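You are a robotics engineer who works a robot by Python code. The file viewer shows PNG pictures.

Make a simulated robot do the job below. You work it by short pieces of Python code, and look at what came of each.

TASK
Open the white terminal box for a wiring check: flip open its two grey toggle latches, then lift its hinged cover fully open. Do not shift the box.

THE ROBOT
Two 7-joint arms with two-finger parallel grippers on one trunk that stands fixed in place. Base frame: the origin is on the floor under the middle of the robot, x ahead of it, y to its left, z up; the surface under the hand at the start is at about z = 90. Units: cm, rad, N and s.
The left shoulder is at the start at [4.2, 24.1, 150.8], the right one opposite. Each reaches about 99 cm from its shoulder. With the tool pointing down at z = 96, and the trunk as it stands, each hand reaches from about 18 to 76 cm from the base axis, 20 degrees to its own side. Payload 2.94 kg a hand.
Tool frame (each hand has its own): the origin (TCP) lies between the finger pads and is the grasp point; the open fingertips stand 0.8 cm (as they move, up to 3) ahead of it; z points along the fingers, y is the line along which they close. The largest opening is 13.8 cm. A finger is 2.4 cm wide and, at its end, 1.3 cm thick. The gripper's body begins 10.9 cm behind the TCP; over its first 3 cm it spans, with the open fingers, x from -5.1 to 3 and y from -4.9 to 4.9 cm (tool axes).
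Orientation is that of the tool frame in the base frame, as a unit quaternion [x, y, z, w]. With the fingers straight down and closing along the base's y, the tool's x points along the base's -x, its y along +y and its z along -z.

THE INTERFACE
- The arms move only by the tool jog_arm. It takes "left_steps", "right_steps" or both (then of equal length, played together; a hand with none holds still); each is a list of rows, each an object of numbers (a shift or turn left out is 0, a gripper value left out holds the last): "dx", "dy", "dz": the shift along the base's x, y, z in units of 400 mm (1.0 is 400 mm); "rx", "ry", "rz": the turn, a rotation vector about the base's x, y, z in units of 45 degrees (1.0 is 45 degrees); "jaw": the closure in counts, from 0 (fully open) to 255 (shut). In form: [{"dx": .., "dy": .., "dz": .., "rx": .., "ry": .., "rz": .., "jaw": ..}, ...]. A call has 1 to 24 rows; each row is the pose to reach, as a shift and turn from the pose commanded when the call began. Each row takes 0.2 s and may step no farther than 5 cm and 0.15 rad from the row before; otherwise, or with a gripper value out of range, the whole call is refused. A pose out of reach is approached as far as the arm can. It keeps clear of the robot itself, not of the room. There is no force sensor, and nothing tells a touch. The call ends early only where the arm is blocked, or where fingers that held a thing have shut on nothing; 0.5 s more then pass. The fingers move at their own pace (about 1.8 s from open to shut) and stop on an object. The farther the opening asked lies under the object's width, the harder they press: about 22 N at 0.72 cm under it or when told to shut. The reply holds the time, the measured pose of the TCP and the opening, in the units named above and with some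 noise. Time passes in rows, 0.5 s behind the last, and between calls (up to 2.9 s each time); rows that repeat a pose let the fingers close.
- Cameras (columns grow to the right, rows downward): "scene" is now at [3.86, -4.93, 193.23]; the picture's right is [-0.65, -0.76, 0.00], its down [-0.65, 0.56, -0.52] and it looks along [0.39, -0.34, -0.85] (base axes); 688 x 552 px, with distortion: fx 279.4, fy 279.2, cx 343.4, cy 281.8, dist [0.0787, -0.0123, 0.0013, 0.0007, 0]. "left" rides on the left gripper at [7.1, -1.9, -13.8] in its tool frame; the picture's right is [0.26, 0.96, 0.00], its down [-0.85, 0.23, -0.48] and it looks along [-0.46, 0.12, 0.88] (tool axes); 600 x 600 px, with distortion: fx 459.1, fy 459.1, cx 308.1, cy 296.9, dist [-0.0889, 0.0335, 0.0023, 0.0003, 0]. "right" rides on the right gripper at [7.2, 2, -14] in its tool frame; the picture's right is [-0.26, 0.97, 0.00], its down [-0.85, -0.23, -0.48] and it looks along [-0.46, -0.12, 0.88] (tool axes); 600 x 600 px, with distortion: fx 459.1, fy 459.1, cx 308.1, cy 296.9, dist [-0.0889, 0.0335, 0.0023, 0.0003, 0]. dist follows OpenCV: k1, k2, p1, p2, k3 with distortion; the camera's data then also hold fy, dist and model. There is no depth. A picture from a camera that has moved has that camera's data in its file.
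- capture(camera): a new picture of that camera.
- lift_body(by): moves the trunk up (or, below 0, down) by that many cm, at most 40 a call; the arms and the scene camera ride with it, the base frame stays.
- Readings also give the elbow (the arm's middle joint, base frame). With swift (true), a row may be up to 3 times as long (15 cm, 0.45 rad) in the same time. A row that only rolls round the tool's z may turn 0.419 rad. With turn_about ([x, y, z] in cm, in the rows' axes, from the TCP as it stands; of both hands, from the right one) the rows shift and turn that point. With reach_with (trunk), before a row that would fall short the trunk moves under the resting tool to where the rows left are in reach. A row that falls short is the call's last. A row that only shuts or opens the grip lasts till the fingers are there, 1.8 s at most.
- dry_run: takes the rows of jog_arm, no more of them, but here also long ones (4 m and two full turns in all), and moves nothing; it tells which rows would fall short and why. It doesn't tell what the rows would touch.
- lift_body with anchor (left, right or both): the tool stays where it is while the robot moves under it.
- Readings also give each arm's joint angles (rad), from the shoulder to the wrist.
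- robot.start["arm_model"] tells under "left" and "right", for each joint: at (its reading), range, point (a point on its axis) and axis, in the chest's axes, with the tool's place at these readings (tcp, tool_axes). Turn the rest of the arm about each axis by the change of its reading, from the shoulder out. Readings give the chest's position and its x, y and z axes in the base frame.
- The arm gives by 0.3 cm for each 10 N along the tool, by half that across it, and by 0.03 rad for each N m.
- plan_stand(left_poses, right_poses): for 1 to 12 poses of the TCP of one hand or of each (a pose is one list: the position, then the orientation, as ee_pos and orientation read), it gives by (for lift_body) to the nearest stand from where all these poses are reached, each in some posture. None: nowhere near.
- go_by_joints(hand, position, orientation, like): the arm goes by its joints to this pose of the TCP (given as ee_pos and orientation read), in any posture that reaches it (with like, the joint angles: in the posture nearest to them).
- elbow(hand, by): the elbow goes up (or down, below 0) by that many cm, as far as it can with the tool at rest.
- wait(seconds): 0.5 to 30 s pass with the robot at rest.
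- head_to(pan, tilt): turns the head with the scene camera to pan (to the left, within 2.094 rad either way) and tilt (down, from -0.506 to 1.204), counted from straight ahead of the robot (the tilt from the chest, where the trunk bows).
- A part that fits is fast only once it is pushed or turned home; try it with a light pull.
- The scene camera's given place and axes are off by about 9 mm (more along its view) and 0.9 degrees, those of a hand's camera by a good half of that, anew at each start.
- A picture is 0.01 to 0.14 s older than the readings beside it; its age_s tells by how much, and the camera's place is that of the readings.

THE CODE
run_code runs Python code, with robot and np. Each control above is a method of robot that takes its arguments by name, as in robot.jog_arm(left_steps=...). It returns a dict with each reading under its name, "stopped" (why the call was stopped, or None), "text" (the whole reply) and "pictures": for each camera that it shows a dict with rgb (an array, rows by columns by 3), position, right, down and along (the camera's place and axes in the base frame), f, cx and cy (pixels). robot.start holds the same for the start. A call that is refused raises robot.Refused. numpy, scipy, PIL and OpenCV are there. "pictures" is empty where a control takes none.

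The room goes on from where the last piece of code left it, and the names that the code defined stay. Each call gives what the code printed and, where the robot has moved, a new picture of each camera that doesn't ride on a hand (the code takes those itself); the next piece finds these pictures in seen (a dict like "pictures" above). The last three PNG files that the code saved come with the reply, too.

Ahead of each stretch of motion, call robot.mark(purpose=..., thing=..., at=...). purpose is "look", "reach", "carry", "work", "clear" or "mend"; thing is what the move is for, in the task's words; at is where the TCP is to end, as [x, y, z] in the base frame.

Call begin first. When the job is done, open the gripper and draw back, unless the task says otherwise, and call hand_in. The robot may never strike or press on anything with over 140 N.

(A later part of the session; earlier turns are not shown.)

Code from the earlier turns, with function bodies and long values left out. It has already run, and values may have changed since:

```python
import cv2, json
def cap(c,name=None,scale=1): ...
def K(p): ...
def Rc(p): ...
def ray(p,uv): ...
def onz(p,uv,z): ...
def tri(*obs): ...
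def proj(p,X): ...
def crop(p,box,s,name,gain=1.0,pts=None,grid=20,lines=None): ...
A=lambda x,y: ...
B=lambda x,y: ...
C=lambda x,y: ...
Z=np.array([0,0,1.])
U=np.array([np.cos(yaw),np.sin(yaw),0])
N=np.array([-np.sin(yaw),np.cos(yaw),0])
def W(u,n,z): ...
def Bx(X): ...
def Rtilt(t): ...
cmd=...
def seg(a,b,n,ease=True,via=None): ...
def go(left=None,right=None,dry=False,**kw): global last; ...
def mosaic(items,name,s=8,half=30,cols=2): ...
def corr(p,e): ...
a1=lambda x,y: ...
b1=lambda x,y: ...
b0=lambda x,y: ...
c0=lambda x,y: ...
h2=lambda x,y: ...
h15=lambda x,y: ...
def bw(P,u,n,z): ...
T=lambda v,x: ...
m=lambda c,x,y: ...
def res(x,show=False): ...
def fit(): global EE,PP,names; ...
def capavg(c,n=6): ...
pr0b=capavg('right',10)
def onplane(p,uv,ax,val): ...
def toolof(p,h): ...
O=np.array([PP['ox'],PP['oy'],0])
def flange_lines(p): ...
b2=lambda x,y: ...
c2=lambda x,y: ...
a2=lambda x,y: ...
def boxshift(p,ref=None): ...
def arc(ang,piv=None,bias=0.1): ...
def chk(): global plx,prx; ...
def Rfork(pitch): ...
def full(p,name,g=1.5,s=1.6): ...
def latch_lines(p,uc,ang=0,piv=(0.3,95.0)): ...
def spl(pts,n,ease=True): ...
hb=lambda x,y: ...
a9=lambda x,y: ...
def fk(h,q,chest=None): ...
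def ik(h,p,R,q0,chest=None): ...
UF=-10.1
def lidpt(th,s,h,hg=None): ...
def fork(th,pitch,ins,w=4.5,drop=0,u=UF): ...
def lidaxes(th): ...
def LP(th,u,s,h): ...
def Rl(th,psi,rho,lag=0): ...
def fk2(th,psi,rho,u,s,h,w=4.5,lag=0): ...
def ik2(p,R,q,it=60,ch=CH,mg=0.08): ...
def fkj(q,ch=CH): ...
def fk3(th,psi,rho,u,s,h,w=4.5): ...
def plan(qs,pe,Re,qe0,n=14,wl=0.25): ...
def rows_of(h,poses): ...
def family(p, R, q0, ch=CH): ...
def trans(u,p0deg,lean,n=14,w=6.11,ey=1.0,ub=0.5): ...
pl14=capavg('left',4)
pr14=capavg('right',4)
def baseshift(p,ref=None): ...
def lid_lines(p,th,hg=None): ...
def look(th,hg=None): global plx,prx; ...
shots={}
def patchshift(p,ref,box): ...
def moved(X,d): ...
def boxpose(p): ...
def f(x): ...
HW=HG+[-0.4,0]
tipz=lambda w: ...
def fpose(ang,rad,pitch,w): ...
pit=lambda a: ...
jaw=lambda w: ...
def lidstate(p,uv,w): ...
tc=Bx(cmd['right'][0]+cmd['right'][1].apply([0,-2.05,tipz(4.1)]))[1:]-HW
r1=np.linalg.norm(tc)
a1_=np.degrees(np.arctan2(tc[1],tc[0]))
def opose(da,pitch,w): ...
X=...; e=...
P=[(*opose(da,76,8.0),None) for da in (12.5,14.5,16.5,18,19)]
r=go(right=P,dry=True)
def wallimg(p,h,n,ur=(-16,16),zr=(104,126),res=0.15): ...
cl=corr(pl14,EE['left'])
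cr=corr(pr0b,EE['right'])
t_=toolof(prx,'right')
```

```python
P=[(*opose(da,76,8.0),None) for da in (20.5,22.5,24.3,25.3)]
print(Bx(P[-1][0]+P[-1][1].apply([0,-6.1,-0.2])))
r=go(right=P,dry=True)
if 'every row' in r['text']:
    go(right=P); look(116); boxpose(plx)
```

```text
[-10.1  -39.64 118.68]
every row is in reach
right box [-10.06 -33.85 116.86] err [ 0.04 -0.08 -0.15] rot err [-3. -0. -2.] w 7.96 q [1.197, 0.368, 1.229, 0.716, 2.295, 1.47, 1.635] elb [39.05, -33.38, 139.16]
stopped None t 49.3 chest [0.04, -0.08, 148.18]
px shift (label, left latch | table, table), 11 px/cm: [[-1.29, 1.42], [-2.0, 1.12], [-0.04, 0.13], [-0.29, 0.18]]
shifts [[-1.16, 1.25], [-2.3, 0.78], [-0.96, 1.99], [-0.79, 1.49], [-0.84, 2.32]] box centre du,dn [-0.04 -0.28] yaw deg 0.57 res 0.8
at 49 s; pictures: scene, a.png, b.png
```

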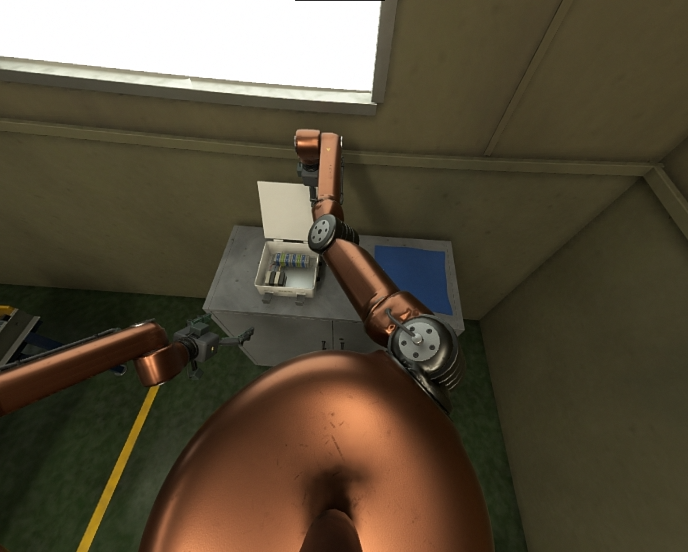

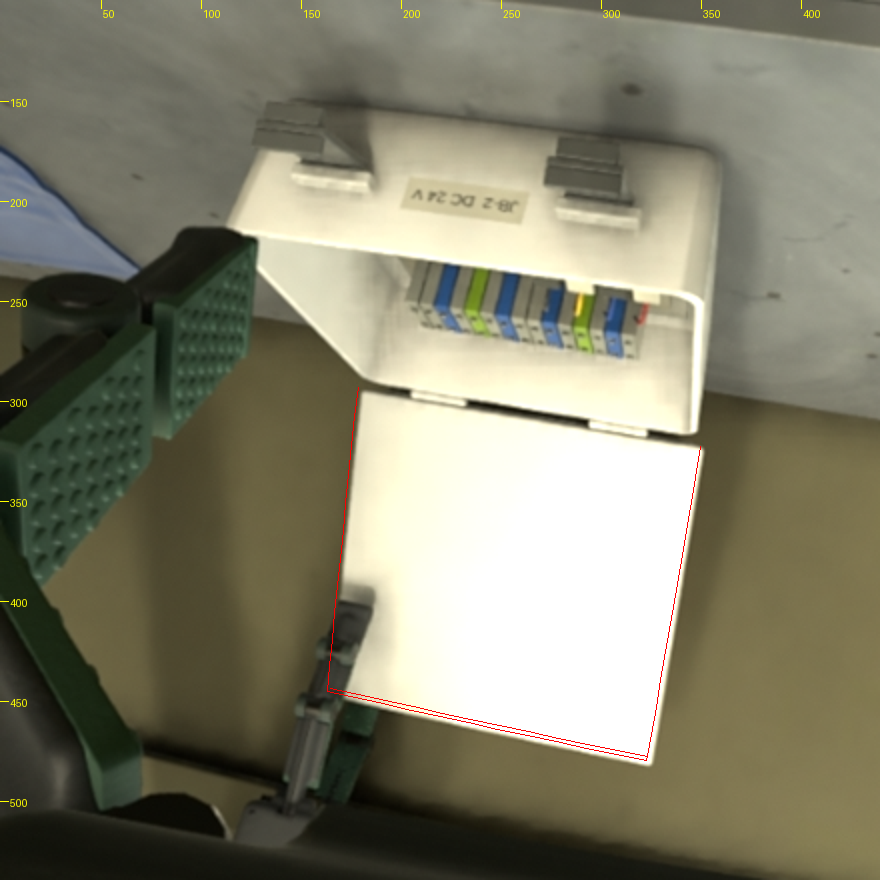

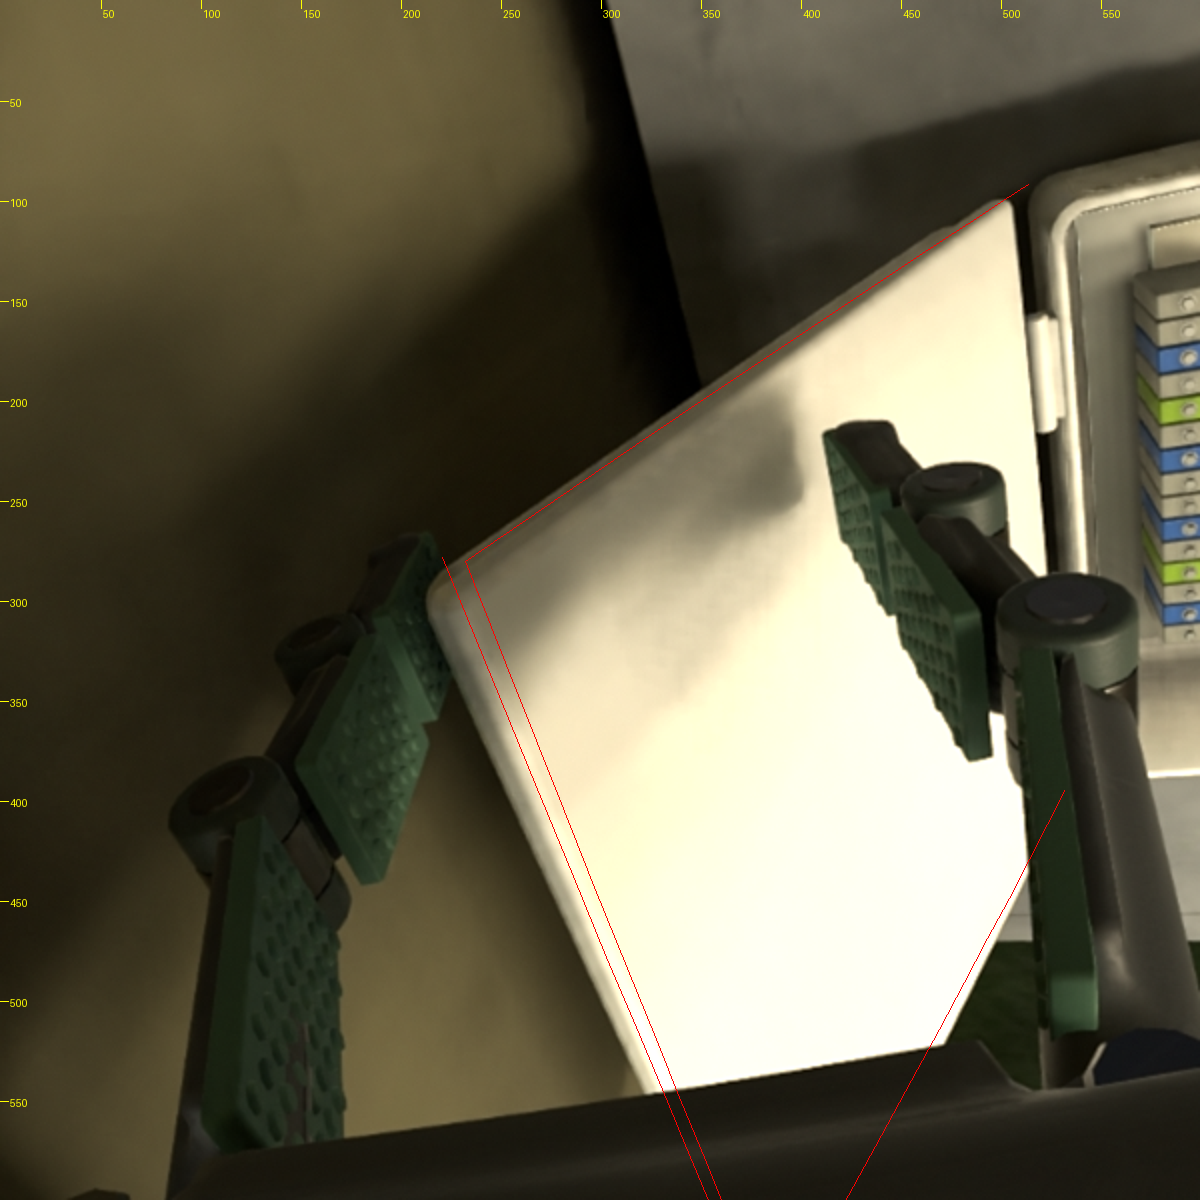

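```python
p0,R0_=cmd['right'][0],cmd['right'][1]
P=[(p0-min(0.3,0.3*dz)*N+dz*Z,R0_,None) for dz in (0.4,0.9,1.4,1.8,2.1,2.4,2.8,3.3,3.8)]
robot.mark(purpose='clear',thing='hinged cover',at=[float(x) for x in P[-1][0]])
r=go(right=P,dry=True)
if 'every row' in r['text']:
    go(right=P); look(118); boxpose(plx)
```

```text
every row is in reach
right box [-10.08 -34.07 120.83] err [ 0.02 -0.    0.02] rot err [-0. -1. -1.] w 7.96 q [1.248, 0.386, 1.222, 0.724, 2.272, 1.522, 1.621] elb [39.76, -33.31, 141.48]
stopped None t 51.5 chest [0.04, -0.07, 148.18]
px shift (label, left latch | table, table), 11 px/cm: [[-1.3, 1.36], [-1.99, 1.06], [-0.03, 0.08], [-0.35, 0.07]]
shifts [[-1.14, 1.23], [-2.26, 0.74], [-0.98, 1.9], [-0.87, 1.51], [-0.86, 2.32]] box centre du,dn [-0.05 -0.28] yaw deg 0.54 res 0.73
at 52 s; pictures: scene, a.png, b.png
```

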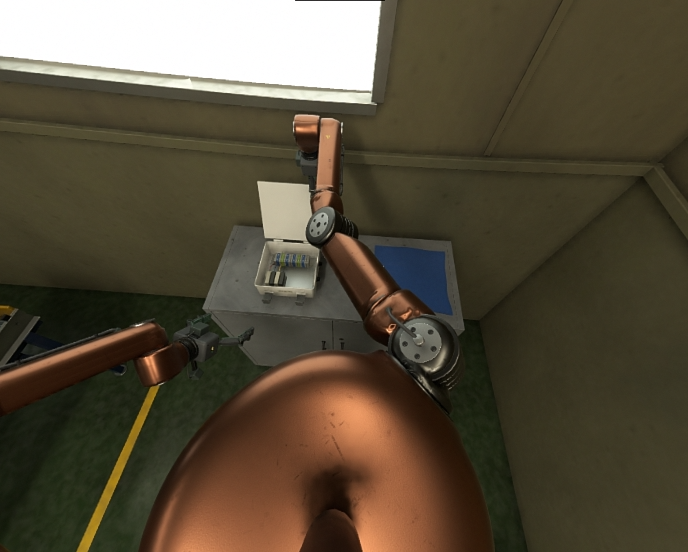

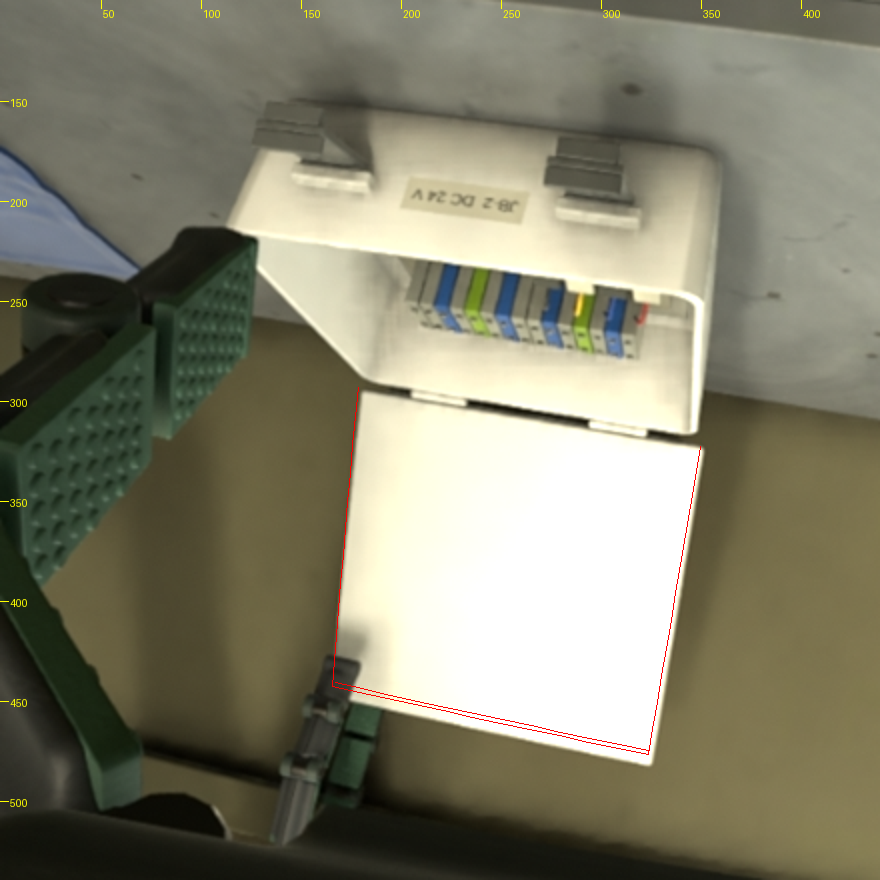

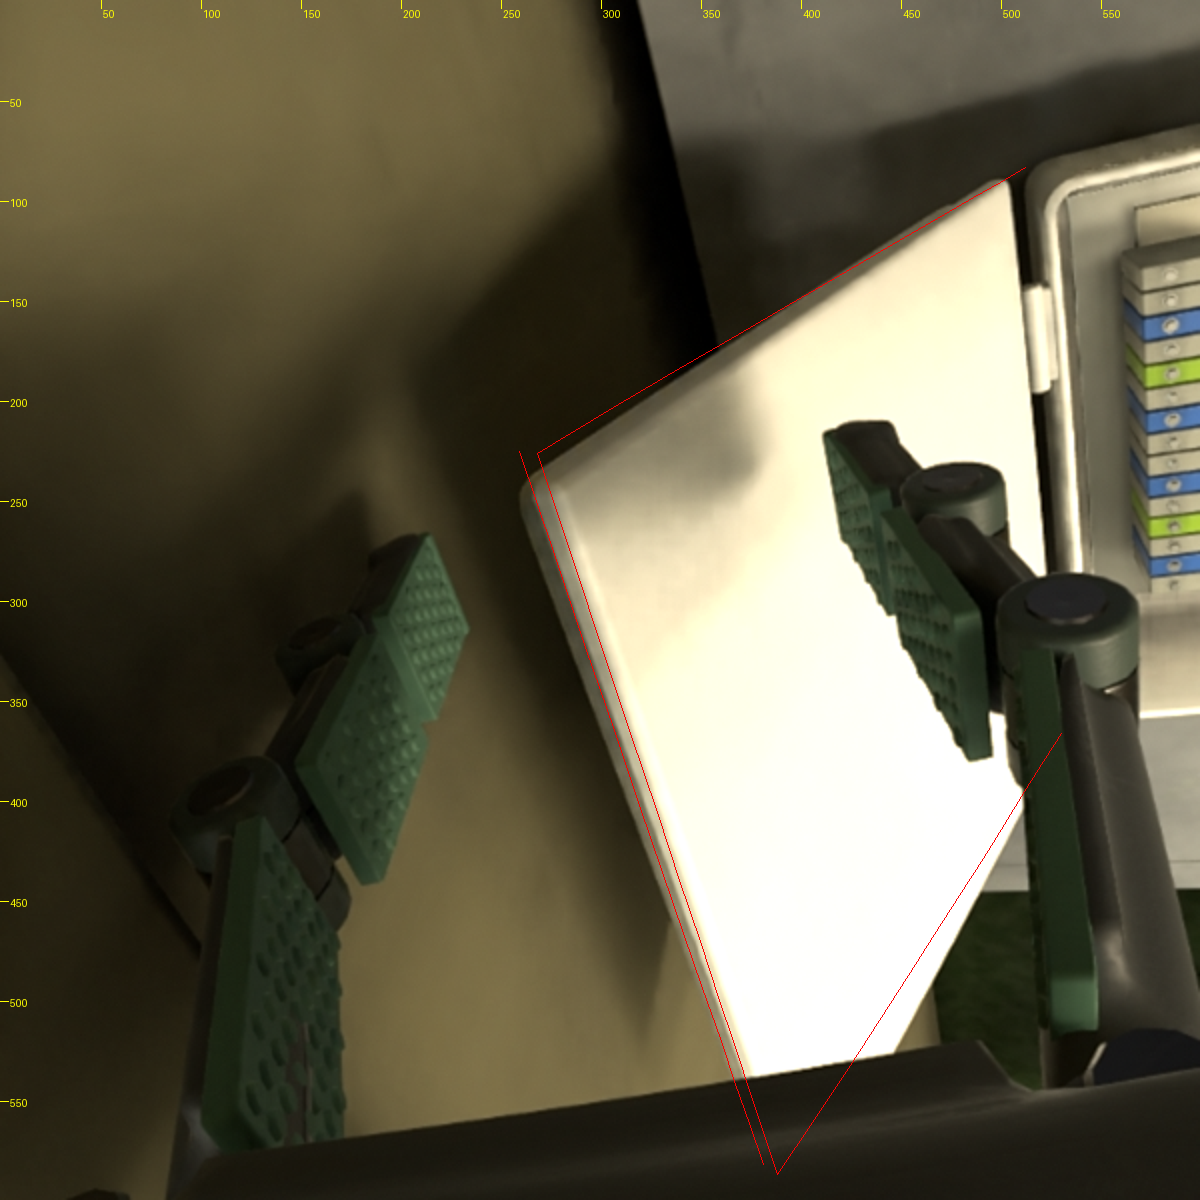

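```python
p0=cmd['right'][0]
end=W(-26,-16,131)
pts,s=spl([p0,p0-3*U+1.6*N+2.6*Z,p0-7*U+6*N+5.5*Z,end],11)
P=[(p,R0_,0 if Bx(p)[1]>-29 else None) for p in pts]
for p,_,j in P: print(Bx(p+R0_.apply([0,-4,2.5])),j)
r=go(right=P,dry=True)
if 'every row' in r['text']:
    robot.mark(purpose='clear',thing='hinged cover',at=[float(x) for x in end])
    go(right=P)
    plx=capavg('left',4); prx=capavg('right',4); boxpose(plx); full(plx,'a',1.15); full(prx,'b',1.3)
```

```text
[-10.56 -38.39 119.77] None
[-11.81 -37.86 120.85] None
[-13.44 -36.61 122.25] None
[-15.33 -34.57 123.71] None
[-17.46 -32.14 125.07] 0
[-19.6  -29.55 126.34] 0
[-21.6  -26.92 127.48] 0
[-23.35 -24.46 128.39] 0
[-24.74 -22.41 129.04] 0
[-25.67 -21.01 129.42] 0
[-26.   -20.49 129.54] 0
every row is in reach
right box [-25.89 -15.99 130.89] err [ 0.11  0.01 -0.11] rot err [ 3. -6.  4.] w 13.76 q [1.492, -0.068, 1.569, 2.021, 1.817, 1.717, 0.742] elb [40.13, -14.97, 144.31]
stopped None t 54.3 chest [0.18, -0.05, 148.3]
shifts [[-1.18, 1.28], [-2.26, 0.77], [-0.8, 1.95], [-1.04, 1.54], [-0.82, 2.36]] box centre du,dn [-0.05 -0.29] yaw deg 0.53 res 0.62
at 54 s; pictures: scene, a.png, b.png
```

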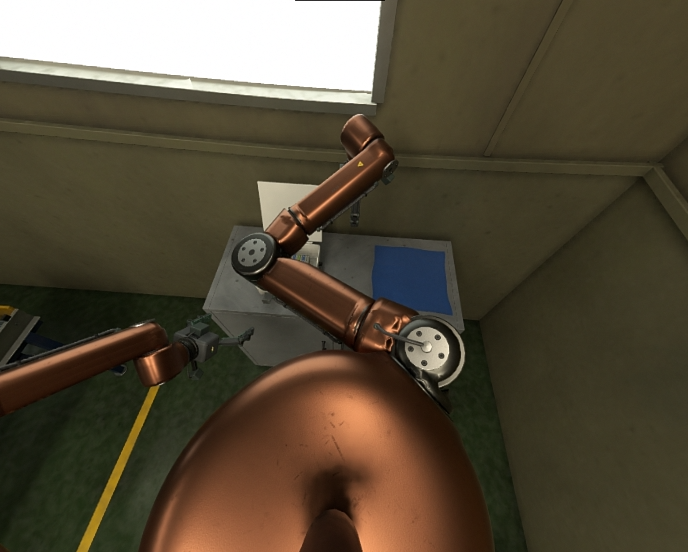

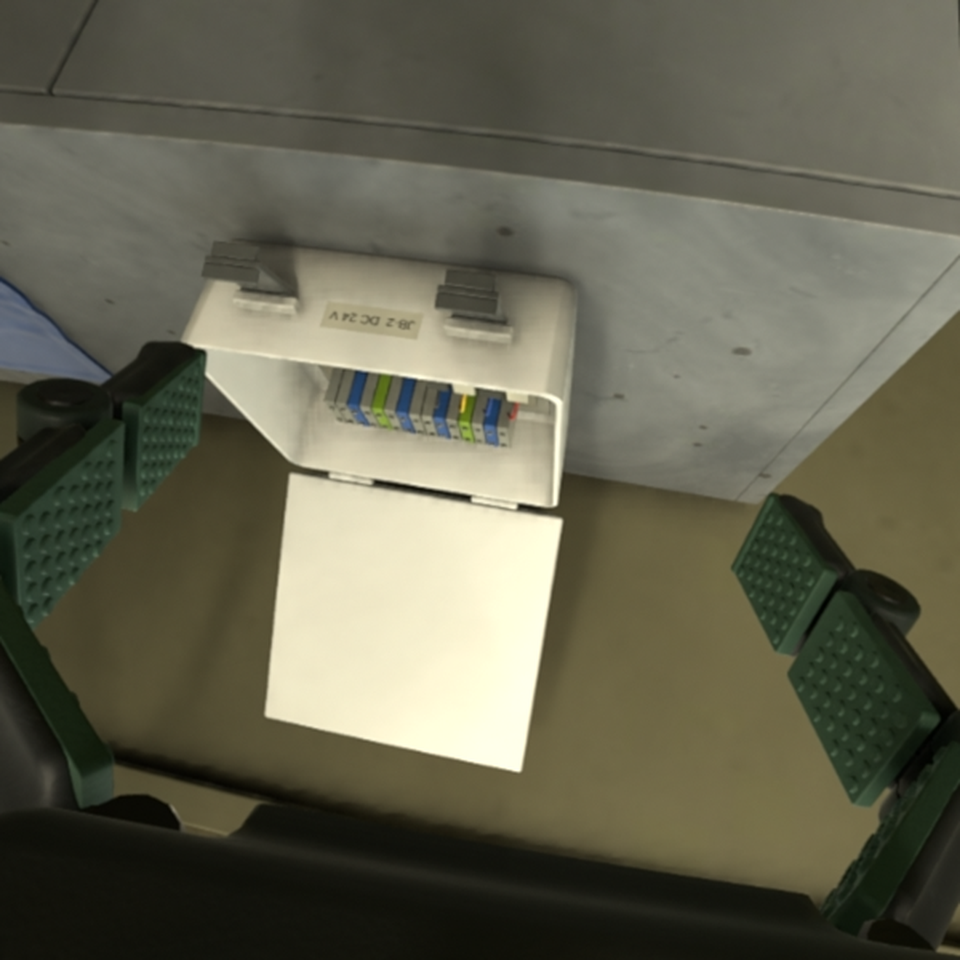

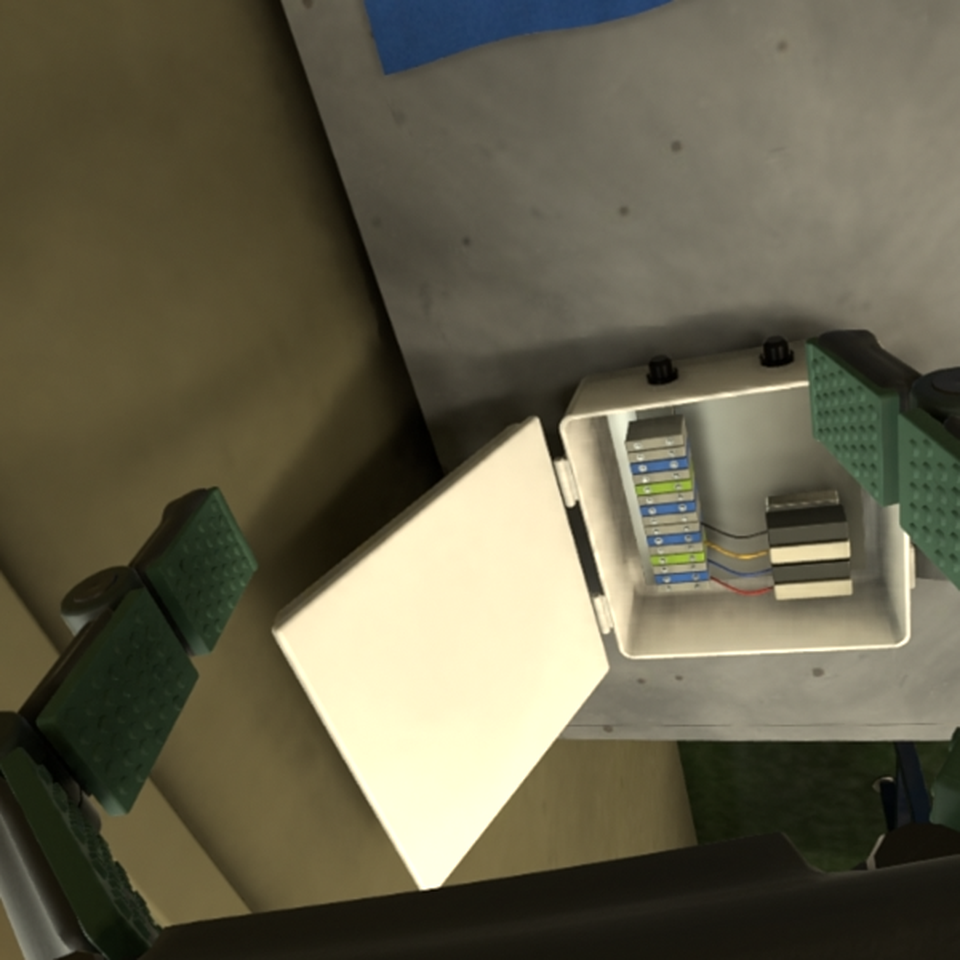

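Request:
hand_in()

```text
Handed in.
```

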